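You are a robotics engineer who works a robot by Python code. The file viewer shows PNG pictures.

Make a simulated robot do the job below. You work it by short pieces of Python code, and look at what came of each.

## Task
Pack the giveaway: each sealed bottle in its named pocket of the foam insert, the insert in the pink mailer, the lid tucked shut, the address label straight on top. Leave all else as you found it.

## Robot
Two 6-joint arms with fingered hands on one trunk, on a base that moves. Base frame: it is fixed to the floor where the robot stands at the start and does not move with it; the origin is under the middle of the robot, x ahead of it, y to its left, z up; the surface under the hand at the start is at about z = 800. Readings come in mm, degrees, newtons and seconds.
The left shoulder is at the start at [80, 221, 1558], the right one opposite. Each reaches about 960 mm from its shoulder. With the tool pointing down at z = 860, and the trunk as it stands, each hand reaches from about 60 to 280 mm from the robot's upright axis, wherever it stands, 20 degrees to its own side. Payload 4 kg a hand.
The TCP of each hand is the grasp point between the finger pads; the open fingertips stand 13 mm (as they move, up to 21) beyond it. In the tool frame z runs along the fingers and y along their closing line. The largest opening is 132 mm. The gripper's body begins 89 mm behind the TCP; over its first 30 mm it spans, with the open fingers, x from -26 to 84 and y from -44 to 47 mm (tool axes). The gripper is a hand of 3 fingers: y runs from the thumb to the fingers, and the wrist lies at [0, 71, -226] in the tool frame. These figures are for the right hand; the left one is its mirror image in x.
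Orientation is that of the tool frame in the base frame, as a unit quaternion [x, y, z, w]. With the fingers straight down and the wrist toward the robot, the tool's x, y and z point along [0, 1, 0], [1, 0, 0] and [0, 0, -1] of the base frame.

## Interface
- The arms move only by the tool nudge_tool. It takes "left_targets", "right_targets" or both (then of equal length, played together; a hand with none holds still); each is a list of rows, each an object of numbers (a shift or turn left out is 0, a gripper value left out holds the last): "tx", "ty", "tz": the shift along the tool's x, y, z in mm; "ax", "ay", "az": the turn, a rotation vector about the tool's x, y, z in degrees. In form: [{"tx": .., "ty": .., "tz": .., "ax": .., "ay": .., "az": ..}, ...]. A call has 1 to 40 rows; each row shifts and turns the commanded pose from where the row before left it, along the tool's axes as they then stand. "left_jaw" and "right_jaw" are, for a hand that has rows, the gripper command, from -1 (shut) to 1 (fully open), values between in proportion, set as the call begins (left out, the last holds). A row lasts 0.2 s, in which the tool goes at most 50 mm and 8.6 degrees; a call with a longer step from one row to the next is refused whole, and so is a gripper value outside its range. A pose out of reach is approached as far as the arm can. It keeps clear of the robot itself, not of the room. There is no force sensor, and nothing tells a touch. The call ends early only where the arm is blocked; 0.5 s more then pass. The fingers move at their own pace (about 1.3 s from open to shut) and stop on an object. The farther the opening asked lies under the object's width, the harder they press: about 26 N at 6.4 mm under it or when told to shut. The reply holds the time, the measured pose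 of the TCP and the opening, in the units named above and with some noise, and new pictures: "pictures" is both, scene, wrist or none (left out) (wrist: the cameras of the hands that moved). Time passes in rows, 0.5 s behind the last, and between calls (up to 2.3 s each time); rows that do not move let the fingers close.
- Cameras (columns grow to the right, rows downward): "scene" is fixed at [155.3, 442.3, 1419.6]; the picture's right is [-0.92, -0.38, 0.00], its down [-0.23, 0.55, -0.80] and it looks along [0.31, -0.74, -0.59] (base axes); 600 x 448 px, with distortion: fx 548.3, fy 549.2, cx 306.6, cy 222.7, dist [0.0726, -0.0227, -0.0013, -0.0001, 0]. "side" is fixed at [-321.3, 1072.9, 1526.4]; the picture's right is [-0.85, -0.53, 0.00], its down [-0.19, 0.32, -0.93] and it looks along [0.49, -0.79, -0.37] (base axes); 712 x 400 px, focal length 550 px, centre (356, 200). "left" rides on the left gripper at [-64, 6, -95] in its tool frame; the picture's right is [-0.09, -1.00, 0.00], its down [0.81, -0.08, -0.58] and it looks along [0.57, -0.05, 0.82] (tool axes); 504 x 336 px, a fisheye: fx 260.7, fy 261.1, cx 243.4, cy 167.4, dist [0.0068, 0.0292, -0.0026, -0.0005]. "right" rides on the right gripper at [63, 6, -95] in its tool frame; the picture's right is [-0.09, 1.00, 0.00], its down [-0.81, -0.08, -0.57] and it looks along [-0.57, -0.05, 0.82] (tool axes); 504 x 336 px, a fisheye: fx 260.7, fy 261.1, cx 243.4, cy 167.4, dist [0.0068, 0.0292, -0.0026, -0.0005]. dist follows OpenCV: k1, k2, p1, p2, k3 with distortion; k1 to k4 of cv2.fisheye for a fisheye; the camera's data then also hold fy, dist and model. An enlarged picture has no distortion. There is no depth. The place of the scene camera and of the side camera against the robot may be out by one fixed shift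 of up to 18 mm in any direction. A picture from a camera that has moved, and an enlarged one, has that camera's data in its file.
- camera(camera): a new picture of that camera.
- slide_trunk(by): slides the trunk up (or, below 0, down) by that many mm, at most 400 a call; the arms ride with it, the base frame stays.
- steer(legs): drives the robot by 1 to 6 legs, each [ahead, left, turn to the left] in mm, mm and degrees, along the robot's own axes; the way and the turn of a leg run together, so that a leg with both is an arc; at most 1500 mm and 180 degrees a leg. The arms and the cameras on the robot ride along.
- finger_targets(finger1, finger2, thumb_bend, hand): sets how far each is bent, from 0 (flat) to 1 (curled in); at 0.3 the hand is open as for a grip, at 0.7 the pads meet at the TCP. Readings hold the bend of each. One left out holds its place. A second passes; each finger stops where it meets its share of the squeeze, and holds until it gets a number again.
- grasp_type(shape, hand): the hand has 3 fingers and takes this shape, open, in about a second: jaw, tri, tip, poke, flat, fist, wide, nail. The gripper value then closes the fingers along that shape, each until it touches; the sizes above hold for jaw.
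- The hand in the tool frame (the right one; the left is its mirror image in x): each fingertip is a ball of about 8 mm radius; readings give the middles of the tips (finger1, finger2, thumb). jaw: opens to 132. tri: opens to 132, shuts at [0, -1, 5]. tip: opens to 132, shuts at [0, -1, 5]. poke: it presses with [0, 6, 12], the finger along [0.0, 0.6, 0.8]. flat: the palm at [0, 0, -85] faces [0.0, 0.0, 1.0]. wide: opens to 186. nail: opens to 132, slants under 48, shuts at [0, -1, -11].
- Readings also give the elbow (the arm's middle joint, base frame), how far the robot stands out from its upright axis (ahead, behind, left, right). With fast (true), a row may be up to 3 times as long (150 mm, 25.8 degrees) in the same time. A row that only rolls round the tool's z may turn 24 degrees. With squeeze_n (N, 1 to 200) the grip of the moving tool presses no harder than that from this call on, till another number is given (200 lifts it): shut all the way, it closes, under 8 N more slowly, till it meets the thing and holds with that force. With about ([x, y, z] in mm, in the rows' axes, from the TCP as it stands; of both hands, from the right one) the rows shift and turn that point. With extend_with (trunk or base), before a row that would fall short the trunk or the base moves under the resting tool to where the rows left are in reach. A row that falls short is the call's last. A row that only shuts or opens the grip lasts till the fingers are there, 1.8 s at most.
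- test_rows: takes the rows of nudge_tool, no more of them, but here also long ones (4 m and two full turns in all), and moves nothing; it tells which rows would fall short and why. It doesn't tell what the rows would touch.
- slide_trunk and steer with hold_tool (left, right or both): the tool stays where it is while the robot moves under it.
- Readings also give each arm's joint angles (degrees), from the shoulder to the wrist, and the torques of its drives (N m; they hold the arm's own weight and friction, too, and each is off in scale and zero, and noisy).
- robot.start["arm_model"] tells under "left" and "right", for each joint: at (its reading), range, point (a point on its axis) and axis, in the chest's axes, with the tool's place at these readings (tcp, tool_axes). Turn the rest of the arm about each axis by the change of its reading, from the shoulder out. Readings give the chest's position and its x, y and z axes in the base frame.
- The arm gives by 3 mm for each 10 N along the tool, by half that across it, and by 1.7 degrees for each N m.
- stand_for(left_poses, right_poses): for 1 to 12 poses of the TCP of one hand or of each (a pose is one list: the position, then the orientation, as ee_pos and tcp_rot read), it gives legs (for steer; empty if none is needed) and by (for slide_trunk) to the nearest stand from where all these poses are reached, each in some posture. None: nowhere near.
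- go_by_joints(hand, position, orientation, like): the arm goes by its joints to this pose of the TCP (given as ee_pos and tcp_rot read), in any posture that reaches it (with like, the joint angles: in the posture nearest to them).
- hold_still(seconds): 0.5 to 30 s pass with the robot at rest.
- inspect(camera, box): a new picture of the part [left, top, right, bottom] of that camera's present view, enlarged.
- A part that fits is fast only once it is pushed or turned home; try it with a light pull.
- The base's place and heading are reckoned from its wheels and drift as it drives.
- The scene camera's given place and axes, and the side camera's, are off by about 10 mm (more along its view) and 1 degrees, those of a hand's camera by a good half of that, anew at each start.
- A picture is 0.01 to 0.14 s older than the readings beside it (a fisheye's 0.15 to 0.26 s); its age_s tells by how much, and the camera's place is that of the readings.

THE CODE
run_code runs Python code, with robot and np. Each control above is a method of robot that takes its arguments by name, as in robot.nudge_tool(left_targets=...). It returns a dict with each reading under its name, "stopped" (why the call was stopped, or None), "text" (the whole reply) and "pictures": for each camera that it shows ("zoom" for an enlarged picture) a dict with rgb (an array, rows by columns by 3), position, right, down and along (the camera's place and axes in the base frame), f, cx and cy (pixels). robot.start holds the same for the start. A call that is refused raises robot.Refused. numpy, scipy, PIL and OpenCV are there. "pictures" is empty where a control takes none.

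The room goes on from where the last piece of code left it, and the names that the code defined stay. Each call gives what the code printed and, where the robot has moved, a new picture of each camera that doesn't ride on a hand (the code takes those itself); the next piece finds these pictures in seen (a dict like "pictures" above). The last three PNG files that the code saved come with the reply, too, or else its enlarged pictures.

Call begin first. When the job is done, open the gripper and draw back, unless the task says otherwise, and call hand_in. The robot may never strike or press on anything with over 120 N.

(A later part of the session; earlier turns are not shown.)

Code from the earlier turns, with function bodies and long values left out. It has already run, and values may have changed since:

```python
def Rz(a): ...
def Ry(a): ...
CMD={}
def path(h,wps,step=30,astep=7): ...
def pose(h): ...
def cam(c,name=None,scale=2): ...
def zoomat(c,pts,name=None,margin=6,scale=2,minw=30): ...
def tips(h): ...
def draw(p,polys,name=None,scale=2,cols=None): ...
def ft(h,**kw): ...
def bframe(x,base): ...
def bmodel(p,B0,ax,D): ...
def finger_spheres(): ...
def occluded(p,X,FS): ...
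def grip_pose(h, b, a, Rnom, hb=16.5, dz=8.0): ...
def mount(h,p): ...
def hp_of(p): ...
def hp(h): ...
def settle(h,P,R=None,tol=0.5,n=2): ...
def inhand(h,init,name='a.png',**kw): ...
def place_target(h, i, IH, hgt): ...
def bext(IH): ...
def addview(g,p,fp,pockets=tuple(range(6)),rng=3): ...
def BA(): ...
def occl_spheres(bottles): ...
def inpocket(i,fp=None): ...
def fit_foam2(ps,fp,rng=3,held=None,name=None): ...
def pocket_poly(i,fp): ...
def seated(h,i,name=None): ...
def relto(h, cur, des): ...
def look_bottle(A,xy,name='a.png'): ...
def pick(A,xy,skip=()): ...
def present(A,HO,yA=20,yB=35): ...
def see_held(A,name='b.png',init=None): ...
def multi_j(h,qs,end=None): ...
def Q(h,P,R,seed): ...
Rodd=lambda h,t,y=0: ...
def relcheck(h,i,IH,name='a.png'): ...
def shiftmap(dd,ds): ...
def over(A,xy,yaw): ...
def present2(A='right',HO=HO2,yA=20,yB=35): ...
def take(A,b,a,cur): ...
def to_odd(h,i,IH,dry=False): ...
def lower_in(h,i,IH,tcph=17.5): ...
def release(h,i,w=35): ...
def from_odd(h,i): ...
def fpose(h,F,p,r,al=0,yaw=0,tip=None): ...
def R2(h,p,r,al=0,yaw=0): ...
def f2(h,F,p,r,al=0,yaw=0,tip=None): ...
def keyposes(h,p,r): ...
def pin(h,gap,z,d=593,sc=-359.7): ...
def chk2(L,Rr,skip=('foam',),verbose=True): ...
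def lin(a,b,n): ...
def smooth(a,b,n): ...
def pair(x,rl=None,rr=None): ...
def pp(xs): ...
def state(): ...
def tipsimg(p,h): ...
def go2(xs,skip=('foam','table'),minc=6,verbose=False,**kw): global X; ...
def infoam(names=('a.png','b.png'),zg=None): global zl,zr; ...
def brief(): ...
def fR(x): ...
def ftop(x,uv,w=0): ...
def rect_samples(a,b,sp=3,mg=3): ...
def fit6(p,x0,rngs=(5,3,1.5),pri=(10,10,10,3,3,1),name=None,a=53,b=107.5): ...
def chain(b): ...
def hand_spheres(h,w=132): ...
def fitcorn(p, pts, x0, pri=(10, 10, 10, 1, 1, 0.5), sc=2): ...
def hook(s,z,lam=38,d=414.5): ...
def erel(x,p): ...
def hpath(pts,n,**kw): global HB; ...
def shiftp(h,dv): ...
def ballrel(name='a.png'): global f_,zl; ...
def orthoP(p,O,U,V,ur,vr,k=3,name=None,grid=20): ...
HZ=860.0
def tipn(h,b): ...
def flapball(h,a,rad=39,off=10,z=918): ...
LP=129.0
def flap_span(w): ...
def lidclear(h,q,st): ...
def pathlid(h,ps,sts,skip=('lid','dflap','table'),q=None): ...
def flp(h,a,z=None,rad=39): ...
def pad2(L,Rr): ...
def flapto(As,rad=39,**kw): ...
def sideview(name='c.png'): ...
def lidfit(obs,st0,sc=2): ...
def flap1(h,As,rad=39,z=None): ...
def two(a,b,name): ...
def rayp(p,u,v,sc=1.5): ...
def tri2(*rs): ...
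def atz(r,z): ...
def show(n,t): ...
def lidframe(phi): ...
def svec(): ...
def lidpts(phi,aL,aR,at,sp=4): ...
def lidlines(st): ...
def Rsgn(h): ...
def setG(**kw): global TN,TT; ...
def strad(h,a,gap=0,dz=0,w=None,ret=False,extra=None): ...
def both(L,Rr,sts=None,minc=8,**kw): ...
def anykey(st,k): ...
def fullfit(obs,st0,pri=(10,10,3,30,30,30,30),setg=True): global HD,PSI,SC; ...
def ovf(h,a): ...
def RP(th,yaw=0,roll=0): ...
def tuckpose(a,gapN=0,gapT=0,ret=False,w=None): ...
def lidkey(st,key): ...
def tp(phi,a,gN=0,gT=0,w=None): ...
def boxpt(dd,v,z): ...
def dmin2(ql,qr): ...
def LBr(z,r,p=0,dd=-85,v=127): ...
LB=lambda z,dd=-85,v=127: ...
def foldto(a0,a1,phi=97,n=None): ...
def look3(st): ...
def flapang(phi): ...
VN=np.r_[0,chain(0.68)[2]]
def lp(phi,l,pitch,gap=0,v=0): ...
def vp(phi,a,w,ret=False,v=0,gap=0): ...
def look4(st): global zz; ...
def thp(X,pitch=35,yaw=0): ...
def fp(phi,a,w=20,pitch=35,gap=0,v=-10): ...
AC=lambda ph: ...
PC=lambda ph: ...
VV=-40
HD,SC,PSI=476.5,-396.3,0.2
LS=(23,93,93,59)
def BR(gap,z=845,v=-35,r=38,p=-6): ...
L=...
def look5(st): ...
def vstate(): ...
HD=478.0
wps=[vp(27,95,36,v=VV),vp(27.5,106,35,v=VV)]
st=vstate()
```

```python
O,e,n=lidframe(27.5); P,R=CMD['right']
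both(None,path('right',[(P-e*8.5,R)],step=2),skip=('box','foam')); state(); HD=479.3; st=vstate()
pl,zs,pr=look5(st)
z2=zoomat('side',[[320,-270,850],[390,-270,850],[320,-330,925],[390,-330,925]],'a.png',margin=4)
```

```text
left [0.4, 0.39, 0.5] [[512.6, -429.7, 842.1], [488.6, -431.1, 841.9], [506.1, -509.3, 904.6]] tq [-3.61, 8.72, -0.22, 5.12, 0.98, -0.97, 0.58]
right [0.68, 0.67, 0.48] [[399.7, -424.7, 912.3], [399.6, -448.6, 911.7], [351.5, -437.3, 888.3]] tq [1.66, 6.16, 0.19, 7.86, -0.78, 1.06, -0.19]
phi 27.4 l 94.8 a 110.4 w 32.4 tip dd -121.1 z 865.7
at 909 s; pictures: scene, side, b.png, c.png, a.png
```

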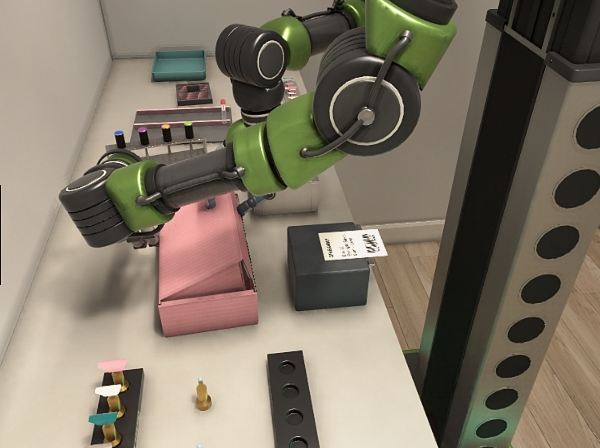

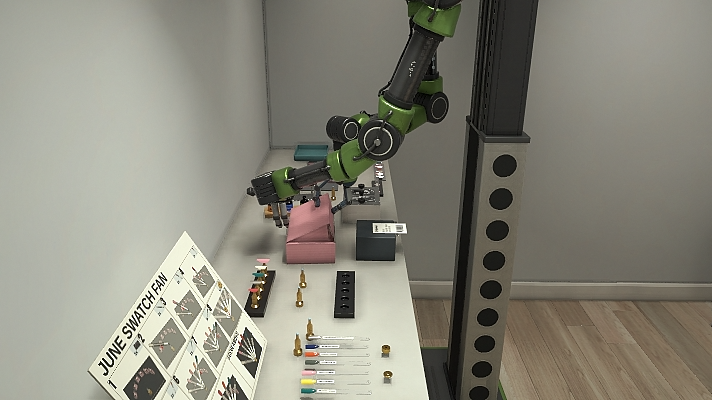

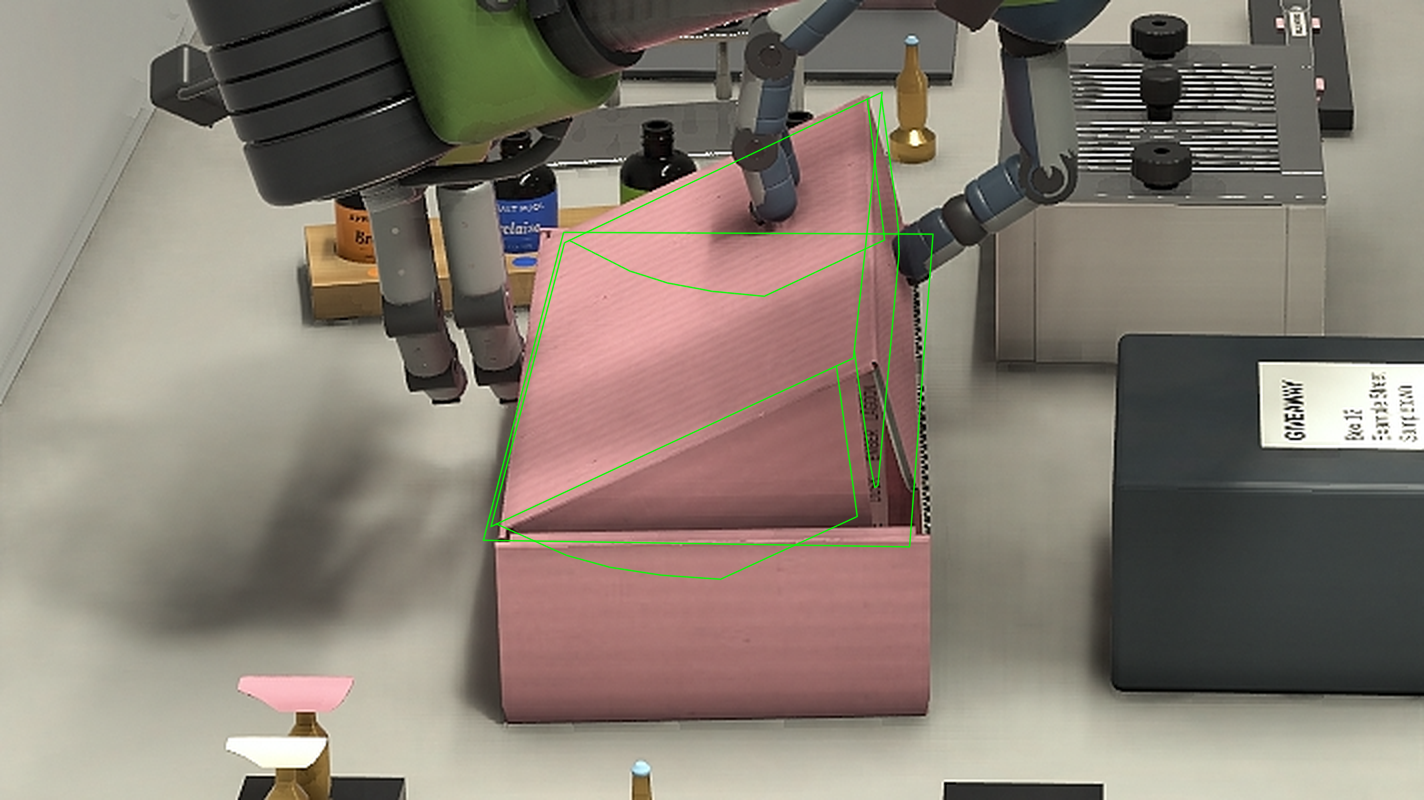

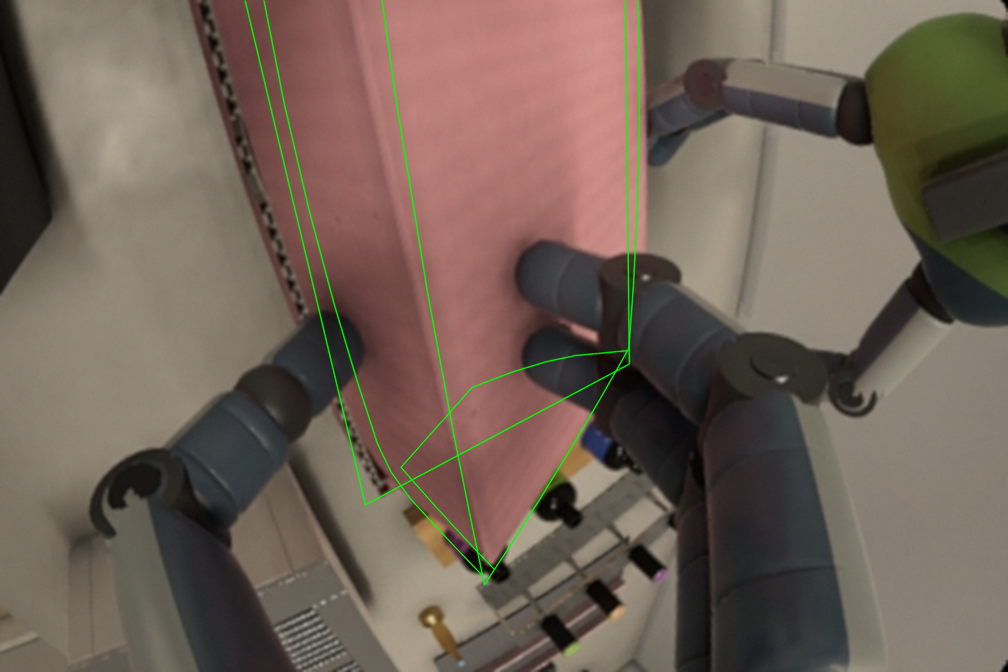

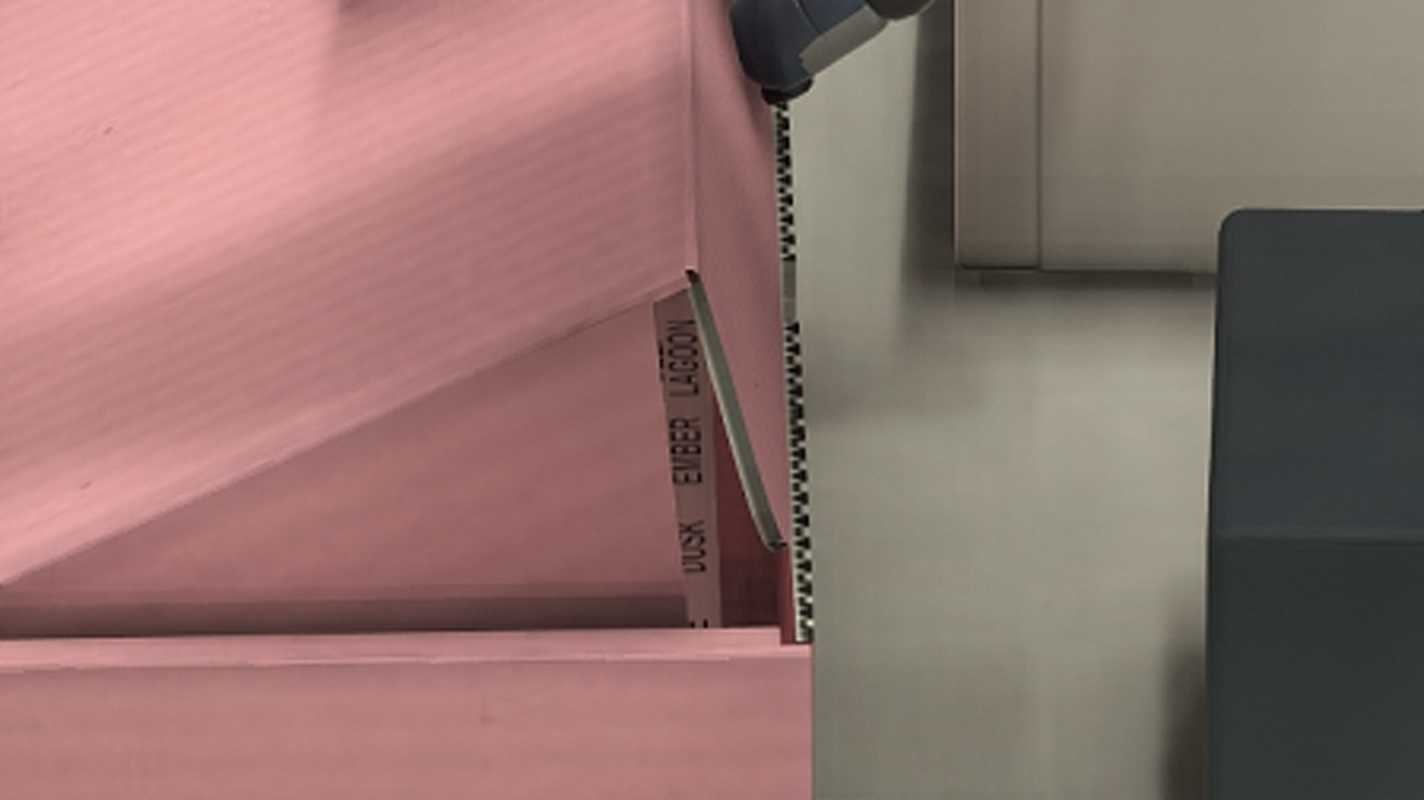

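```python
def hingerot(PR,dphi):
    P,R=PR; O=np.array([HD,SC,HZ]); M=Rz(PSI)@Ry(dphi)@Rz(-PSI); return O+M@(P-O),M@R
print(hingerot((np.array([HD-100,SC,HZ]),np.eye(3)),5)[0])
P,R=CMD['right']; PL,RL=CMD['left']
both(path('left',[(PL+np.array([0,-7,0]),RL)],step=2),path('right',[(P-e*2.5,R)],step=0.7),skip=('box','foam')); state()
z2=zoomat('side',[[320,-270,850],[390,-270,850],[320,-330,925],[390,-330,925]],'a.png',margin=4)
zs=zoomat('side',[[300,-250,800],[520,-250,800],[300,-520,930],[520,-520,930]],'b.png'); pr=cam('right','c.png')
```

```text
[ 379.68 -396.3   868.72]
left [0.4, 0.39, 0.5] [[512.9, -439.3, 842.1], [488.8, -437.7, 845.5], [506.3, -518.4, 905.1]] tq [-1.62, 9.46, -0.14, 5.67, 0.71, -1.0, 0.59]
right [0.68, 0.69, 0.48] [[401.0, -425.0, 911.5], [398.4, -449.7, 912.1], [352.9, -437.7, 887.3]] tq [2.09, 6.77, 0.38, 7.29, -0.99, 1.01, -0.1]
at 911 s; pictures: scene, side, a.png, b.png, c.png
```

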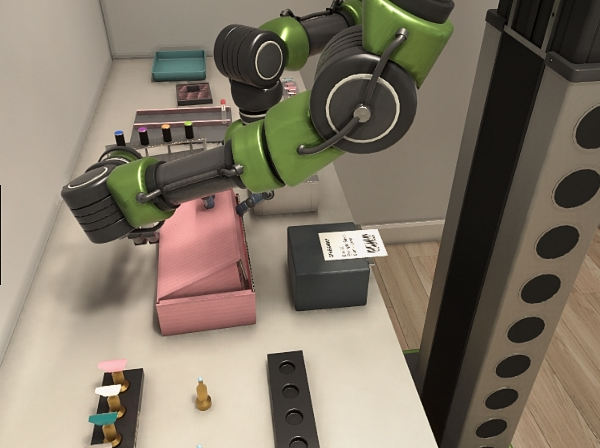

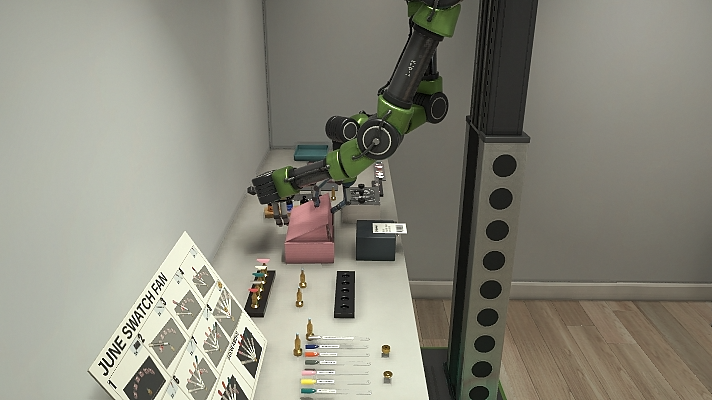

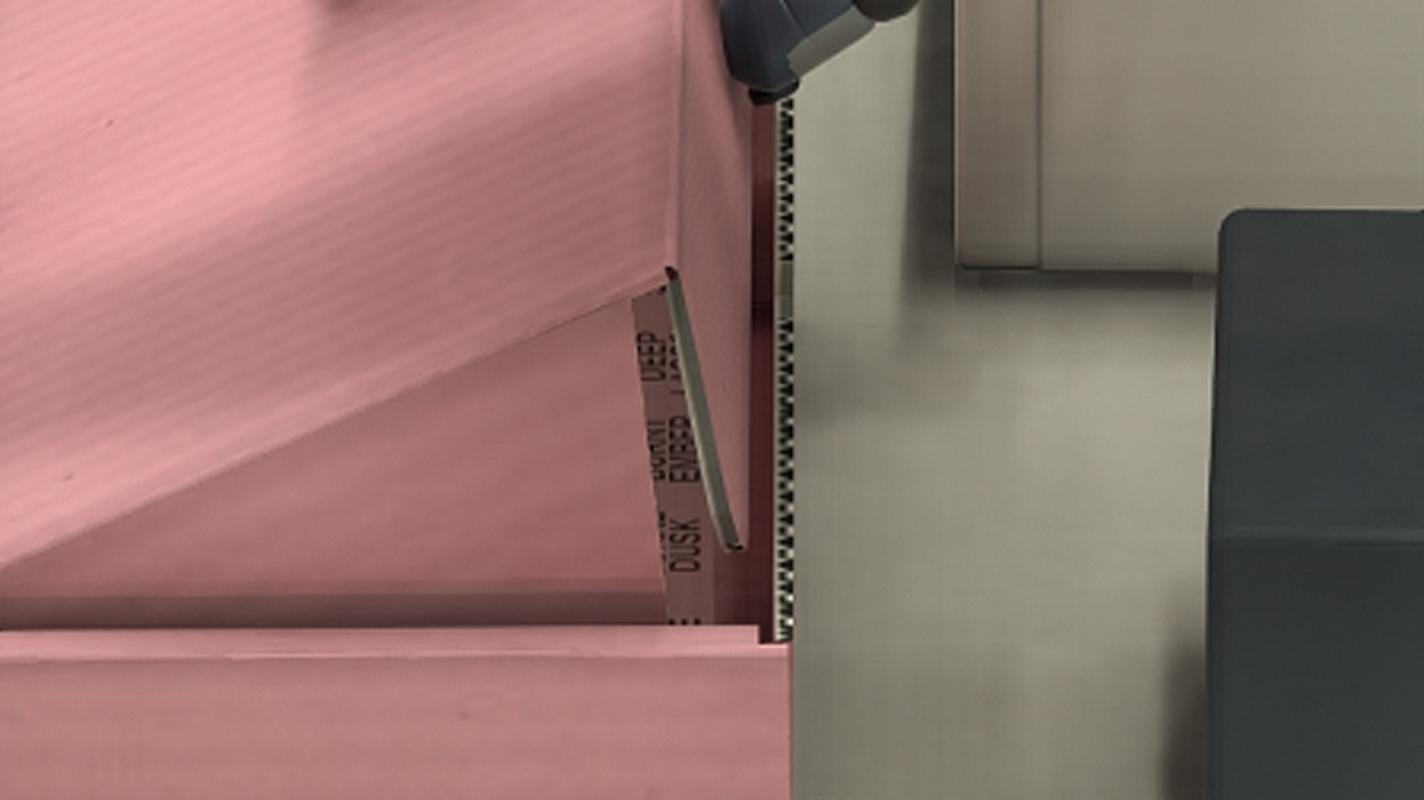

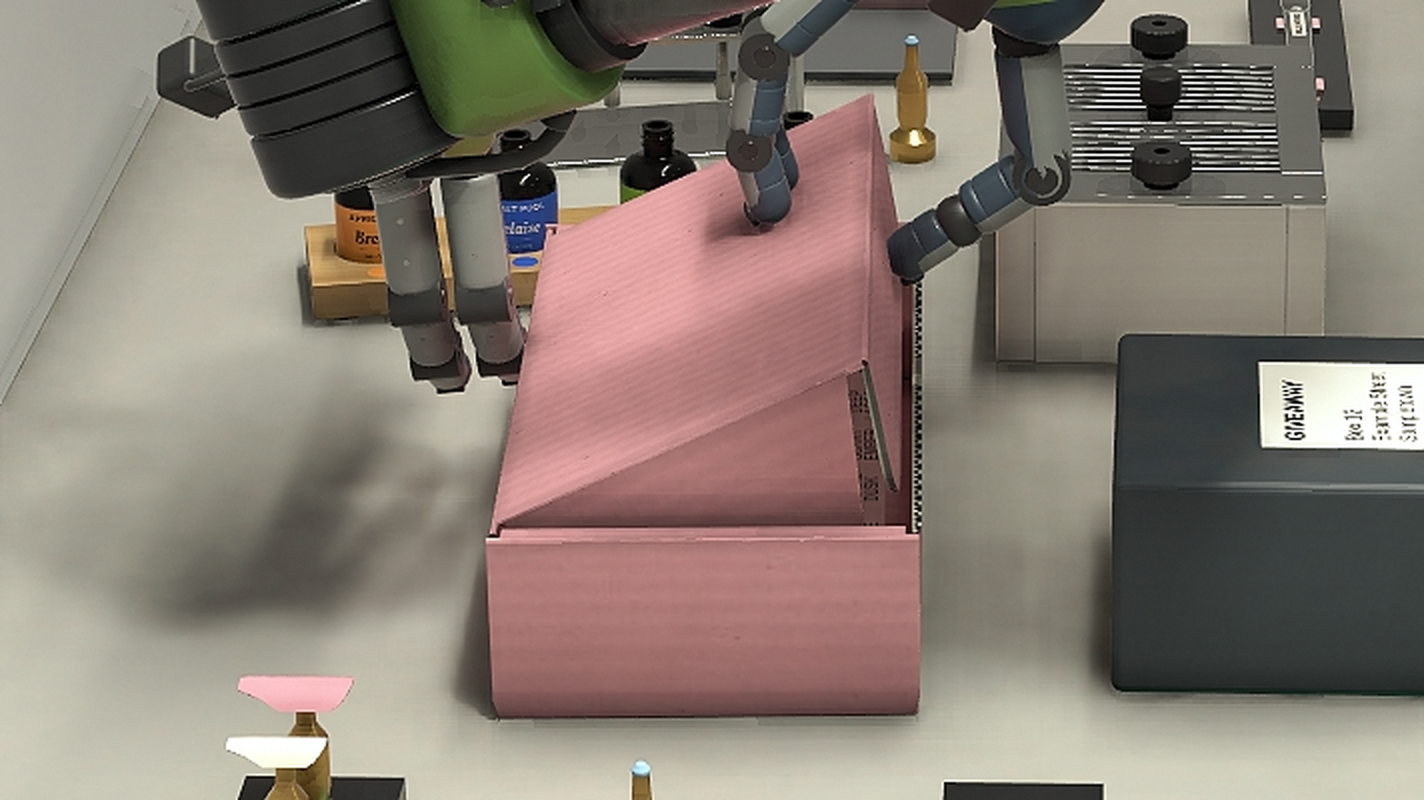

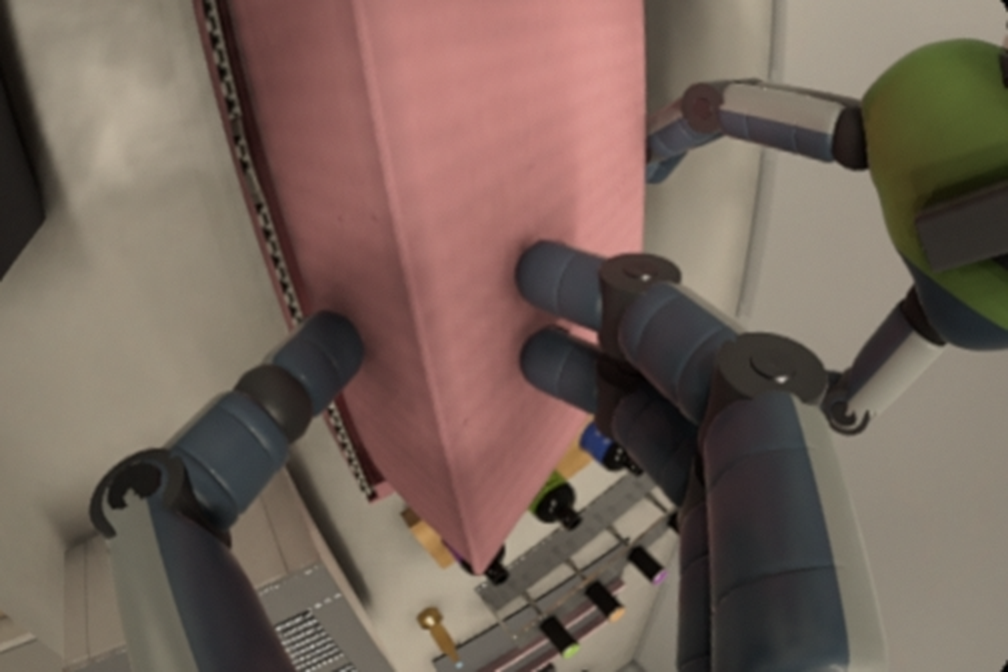

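```python
HD=479.5; PSI=1.2
P0=CMD['right']
both(None,path('right',[hingerot(P0,-3),hingerot(P0,-6)],step=2.5),skip=('box','foam')); state(); vstate()
z2=zoomat('side',[[320,-270,850],[390,-270,850],[320,-330,925],[390,-330,925]],'a.png',margin=4)
zs=zoomat('side',[[300,-250,800],[520,-250,800],[300,-520,930],[520,-520,930]],'b.png'); pr=cam('right','c.png')
```

```text
left [0.4, 0.4, 0.5] [[512.8, -439.7, 841.3], [489.0, -440.7, 844.2], [506.3, -519.1, 904.0]] tq [-1.92, 10.35, 0.09, 5.19, 0.65, -0.84, 0.47]
right [0.68, 0.68, 0.48] [[395.2, -424.7, 901.5], [395.3, -448.7, 900.8], [351.4, -437.4, 873.3]] tq [1.55, 5.25, 0.24, 7.69, -0.84, 0.92, -0.04]
phi 20.0 l 94.0 a 113.2 w 30.4 tip dd -118.2 z 850.3
at 914 s; pictures: scene, side, a.png, b.png, c.png
```

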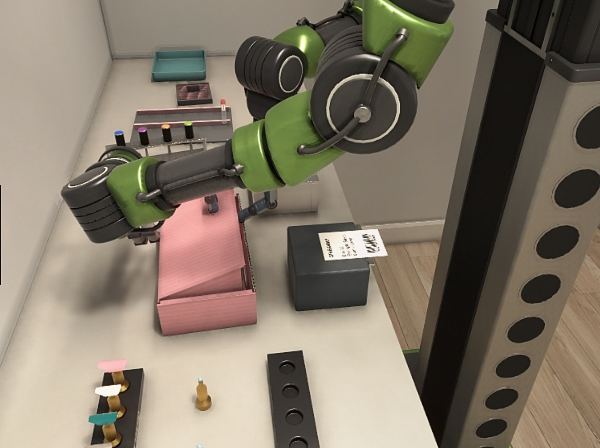

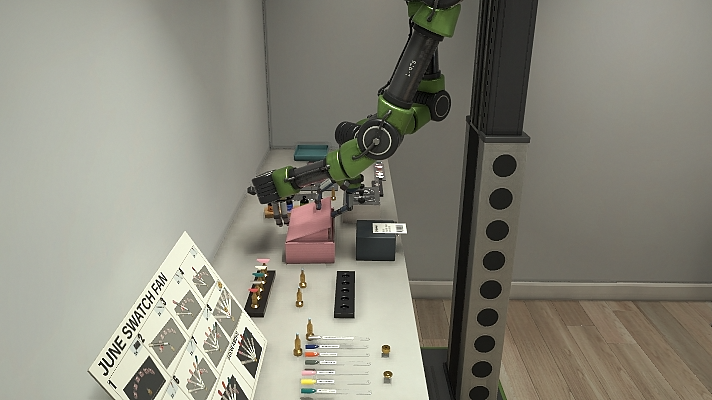

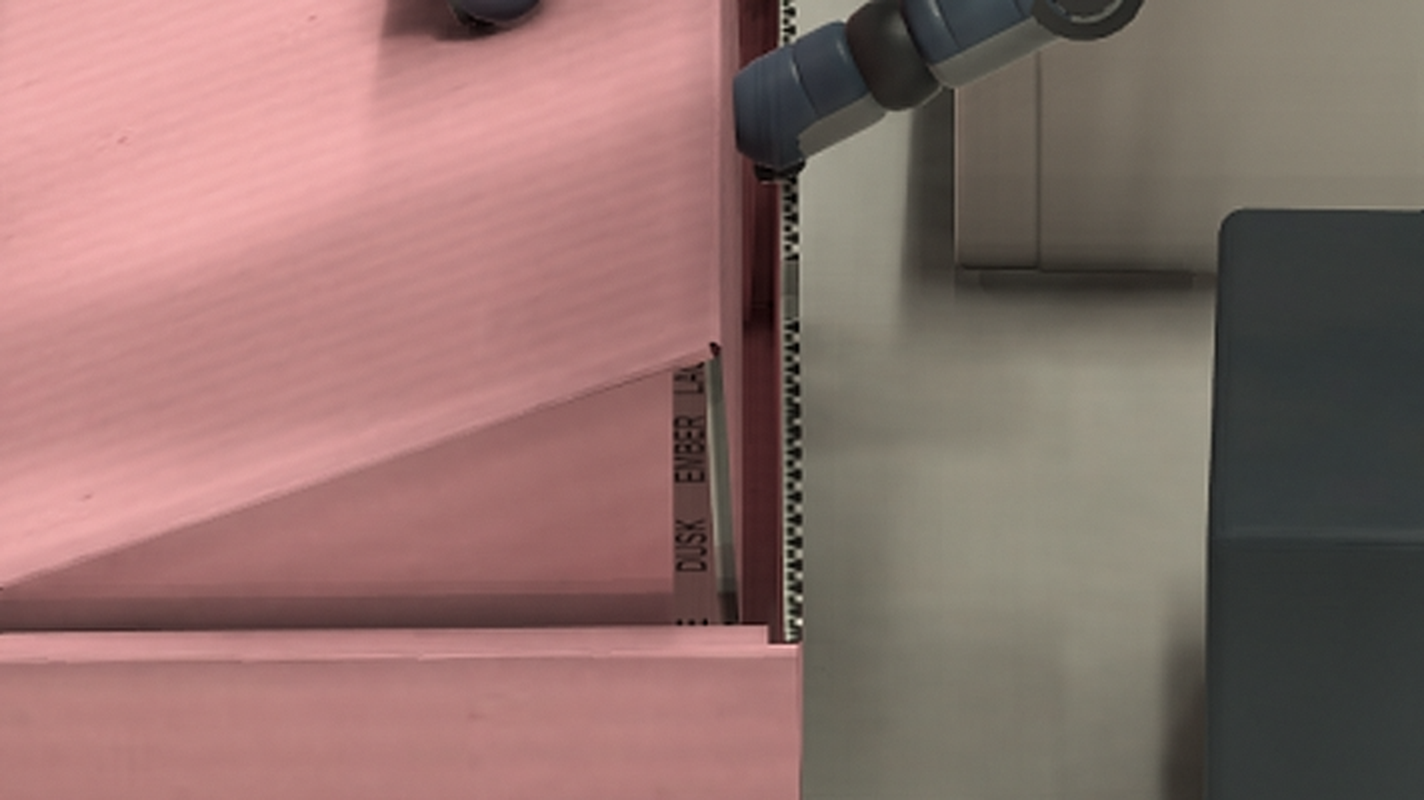

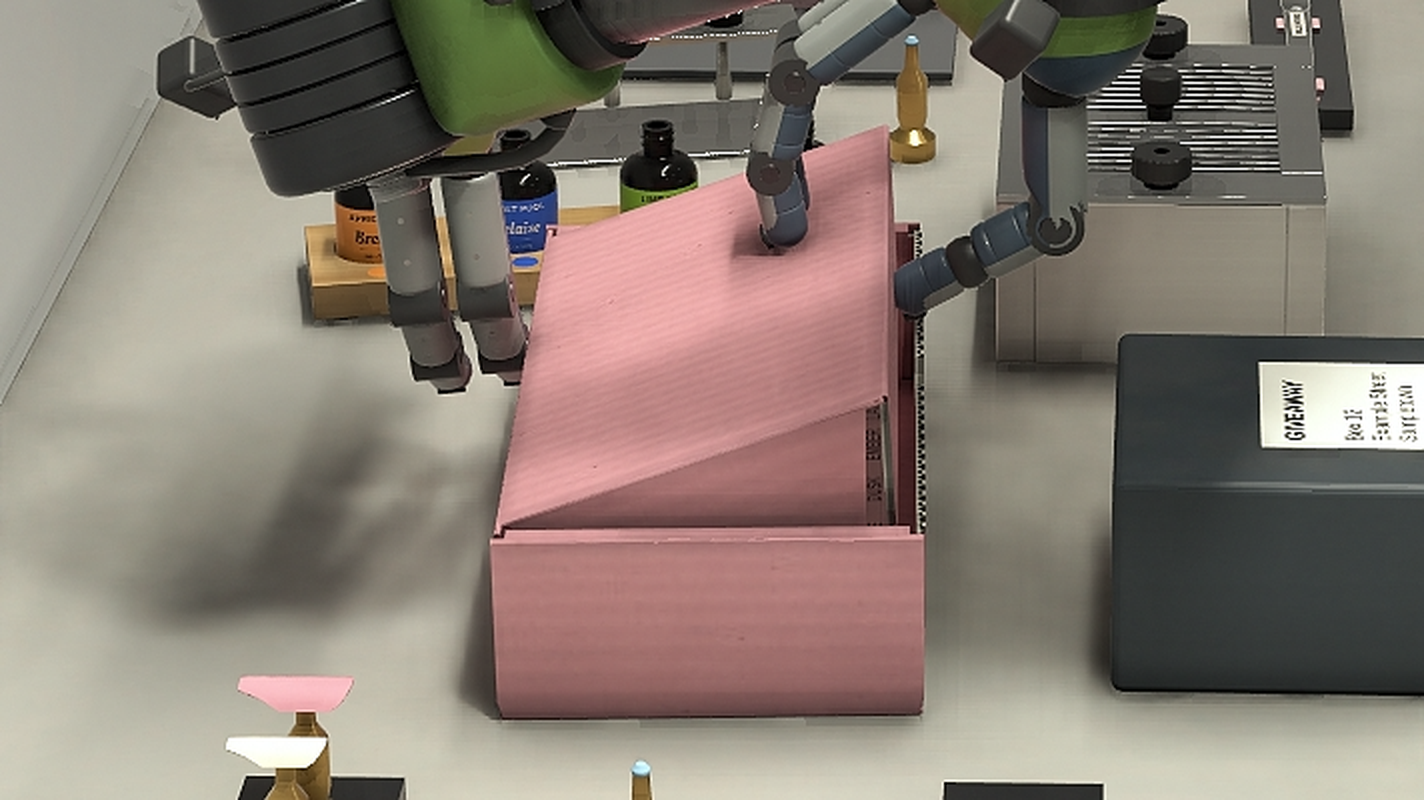

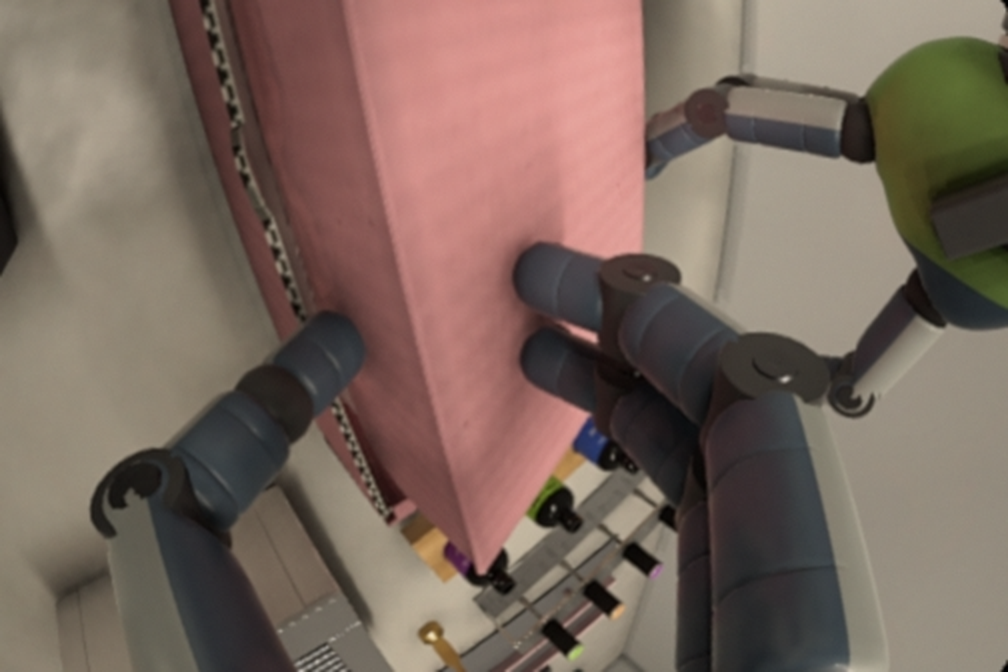

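```python
P,R=CMD['right']; F=P+R@VN
pit0=np.degrees(np.arctan2(R[0,2],-R[2,2])); print(pit0,F)
R2_=RP(25,PSI); F2=F+np.array([-3,0,0])
both(None,path('right',[(F2-R2_@VN,R2_)],step=3,astep=2.5),skip=('box','foam')); state()
ft('right',thumb_bend=0.33); state()
z2=zoomat('side',[[320,-270,850],[390,-270,850],[320,-330,925],[390,-330,925]],'a.png',margin=4)
zs=zoomat('side',[[300,-250,800],[520,-250,800],[300,-520,930],[520,-520,930]],'b.png'); pr=cam('right','c.png')
```

```text
38.87656891082905 [ 397.61 -436.66  901.71]
left [0.4, 0.42, 0.5] [[510.2, -437.8, 840.7], [486.7, -442.6, 844.4], [504.7, -517.3, 903.4]] tq [-1.62, 11.75, 0.23, 6.37, 0.83, -0.29, 0.02]
right [0.68, 0.64, 0.48] [[395.0, -423.8, 901.8], [399.5, -448.8, 900.9], [347.2, -438.1, 889.2]] tq [1.08, 5.81, 0.36, 7.87, -0.15, 0.16, -0.17]
{'thumb_bend': 0.33} [0.68, 0.67, 0.4] [[13.0, 13.1, 5.0], [-12.0, 12.7, 5.8], [-0.1, -62.8, 3.2]]
left [0.4, 0.41, 0.5] [[510.2, -437.9, 840.8], [485.6, -439.8, 844.0], [504.6, -517.3, 903.5]] tq [-1.66, 12.42, -0.3, 6.21, 0.78, -0.27, 0.09]
right [0.68, 0.67, 0.4] [[395.1, -423.7, 902.1], [395.4, -448.7, 901.3], [325.8, -437.9, 871.4]] tq [0.7, 6.08, 0.41, 7.22, -0.12, 0.08, -0.09]
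at 918 s; pictures: scene, side, a.png, b.png, c.png
```

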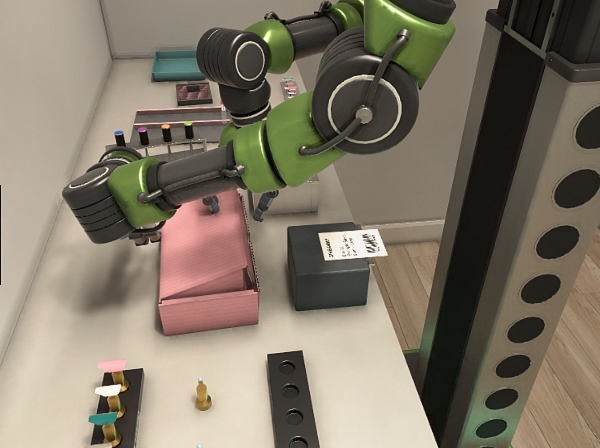

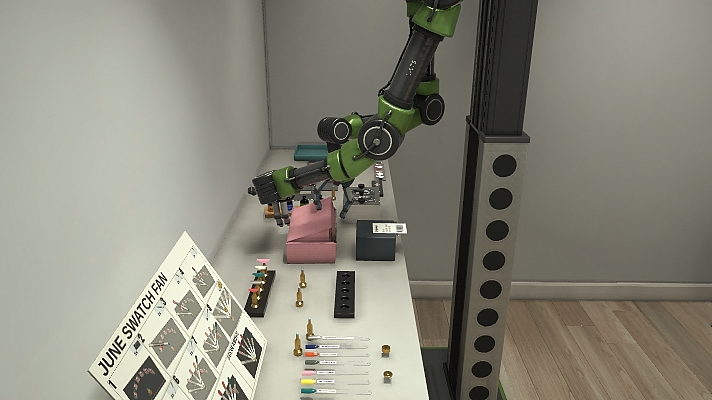

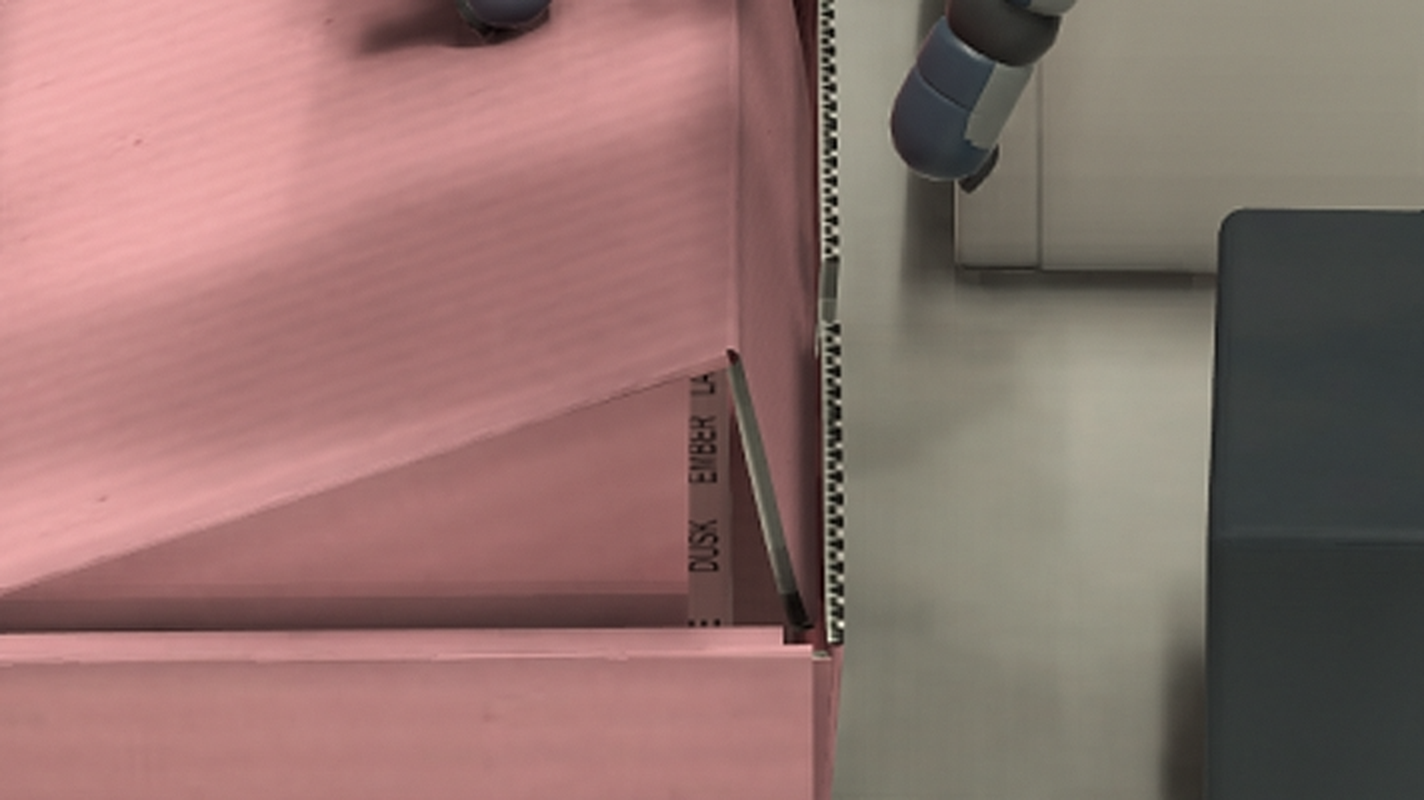

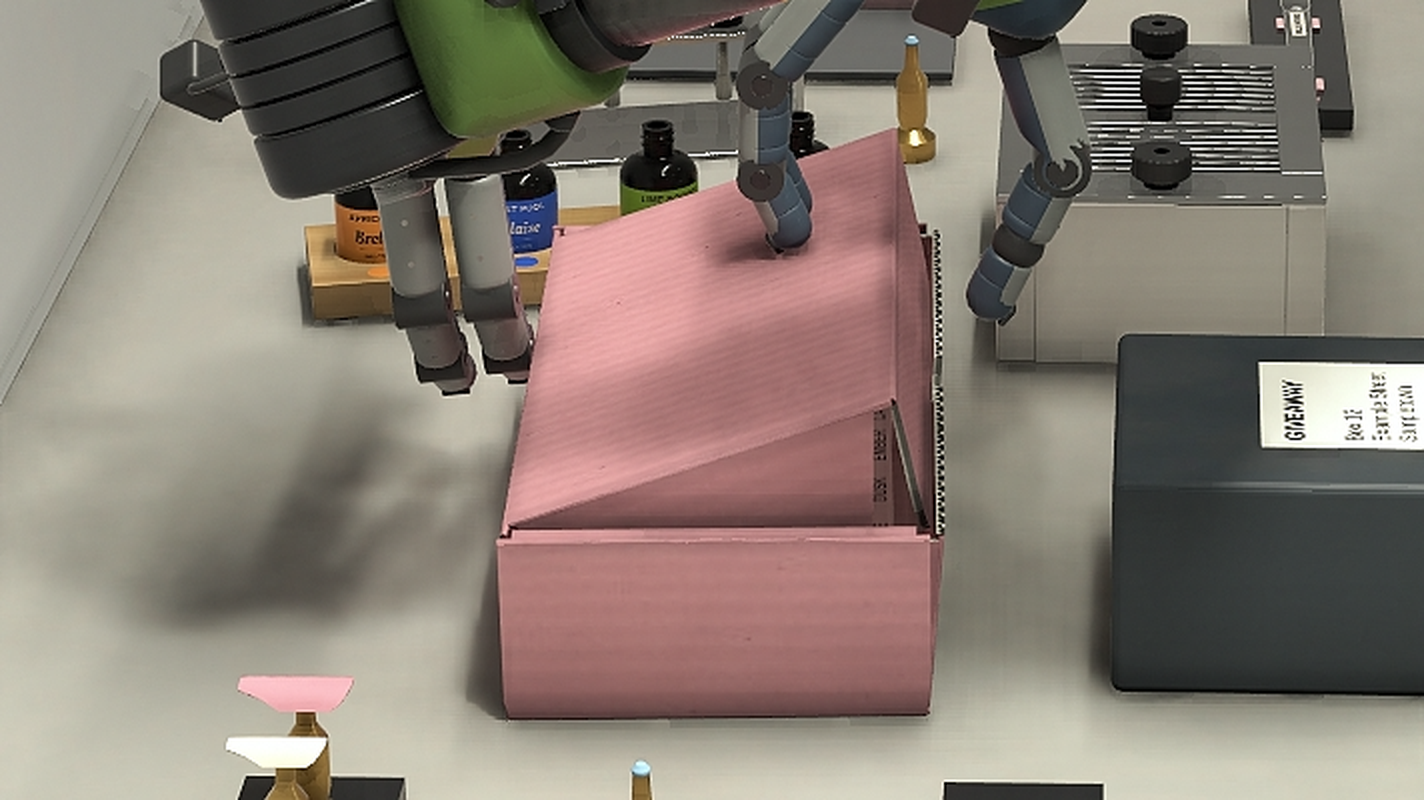

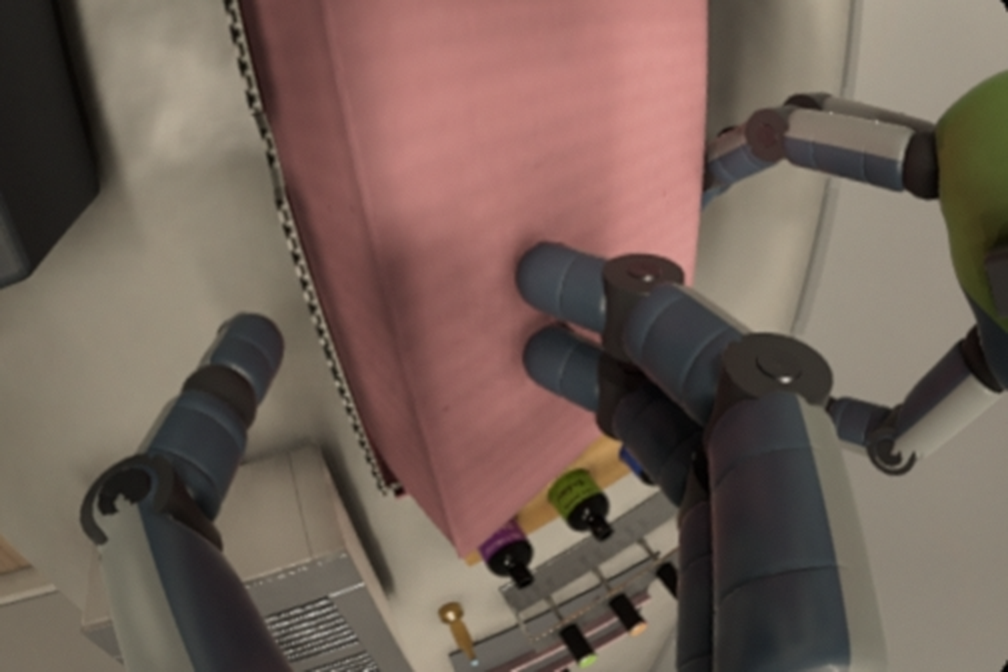

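```python
HD=477.3; PSI=1.5
P,R=CMD['right']; F=P+R@VN; VV=float((Rz(-PSI)@(F-[HD,SC,HZ]))[1]); print(VV)
both(None,path('right',[lp(ph,l,25,0,VV) for ph,l in ((17,92.5),(13,93),(8,94))],step=3),skip=('box','foam')); state(); print((pose('right')[0]-CMD['right'][0]).round(1))
z2=zoomat('side',[[320,-270,850],[390,-270,850],[320,-330,925],[390,-330,925]],'a.png',margin=4)
zs=zoomat('side',[[300,-250,800],[520,-250,800],[300,-520,930],[520,-520,930]],'b.png'); pr=cam('right','c.png')
```

```text
-38.18634429693632
left [0.4, 0.39, 0.5] [[510.1, -437.7, 840.7], [486.7, -435.7, 844.0], [504.7, -517.2, 903.5]] tq [-1.12, 12.36, -0.1, 6.54, 0.86, -0.29, 0.05]
right [0.68, 0.69, 0.4] [[385.9, -424.4, 882.7], [385.6, -449.4, 883.0], [318.3, -438.4, 853.4]] tq [0.61, 4.16, 0.37, 6.14, 0.17, -0.28, -0.1]
[-0.1  0.4  1. ]
at 920 s; pictures: scene, side, a.png, b.png, c.png
```

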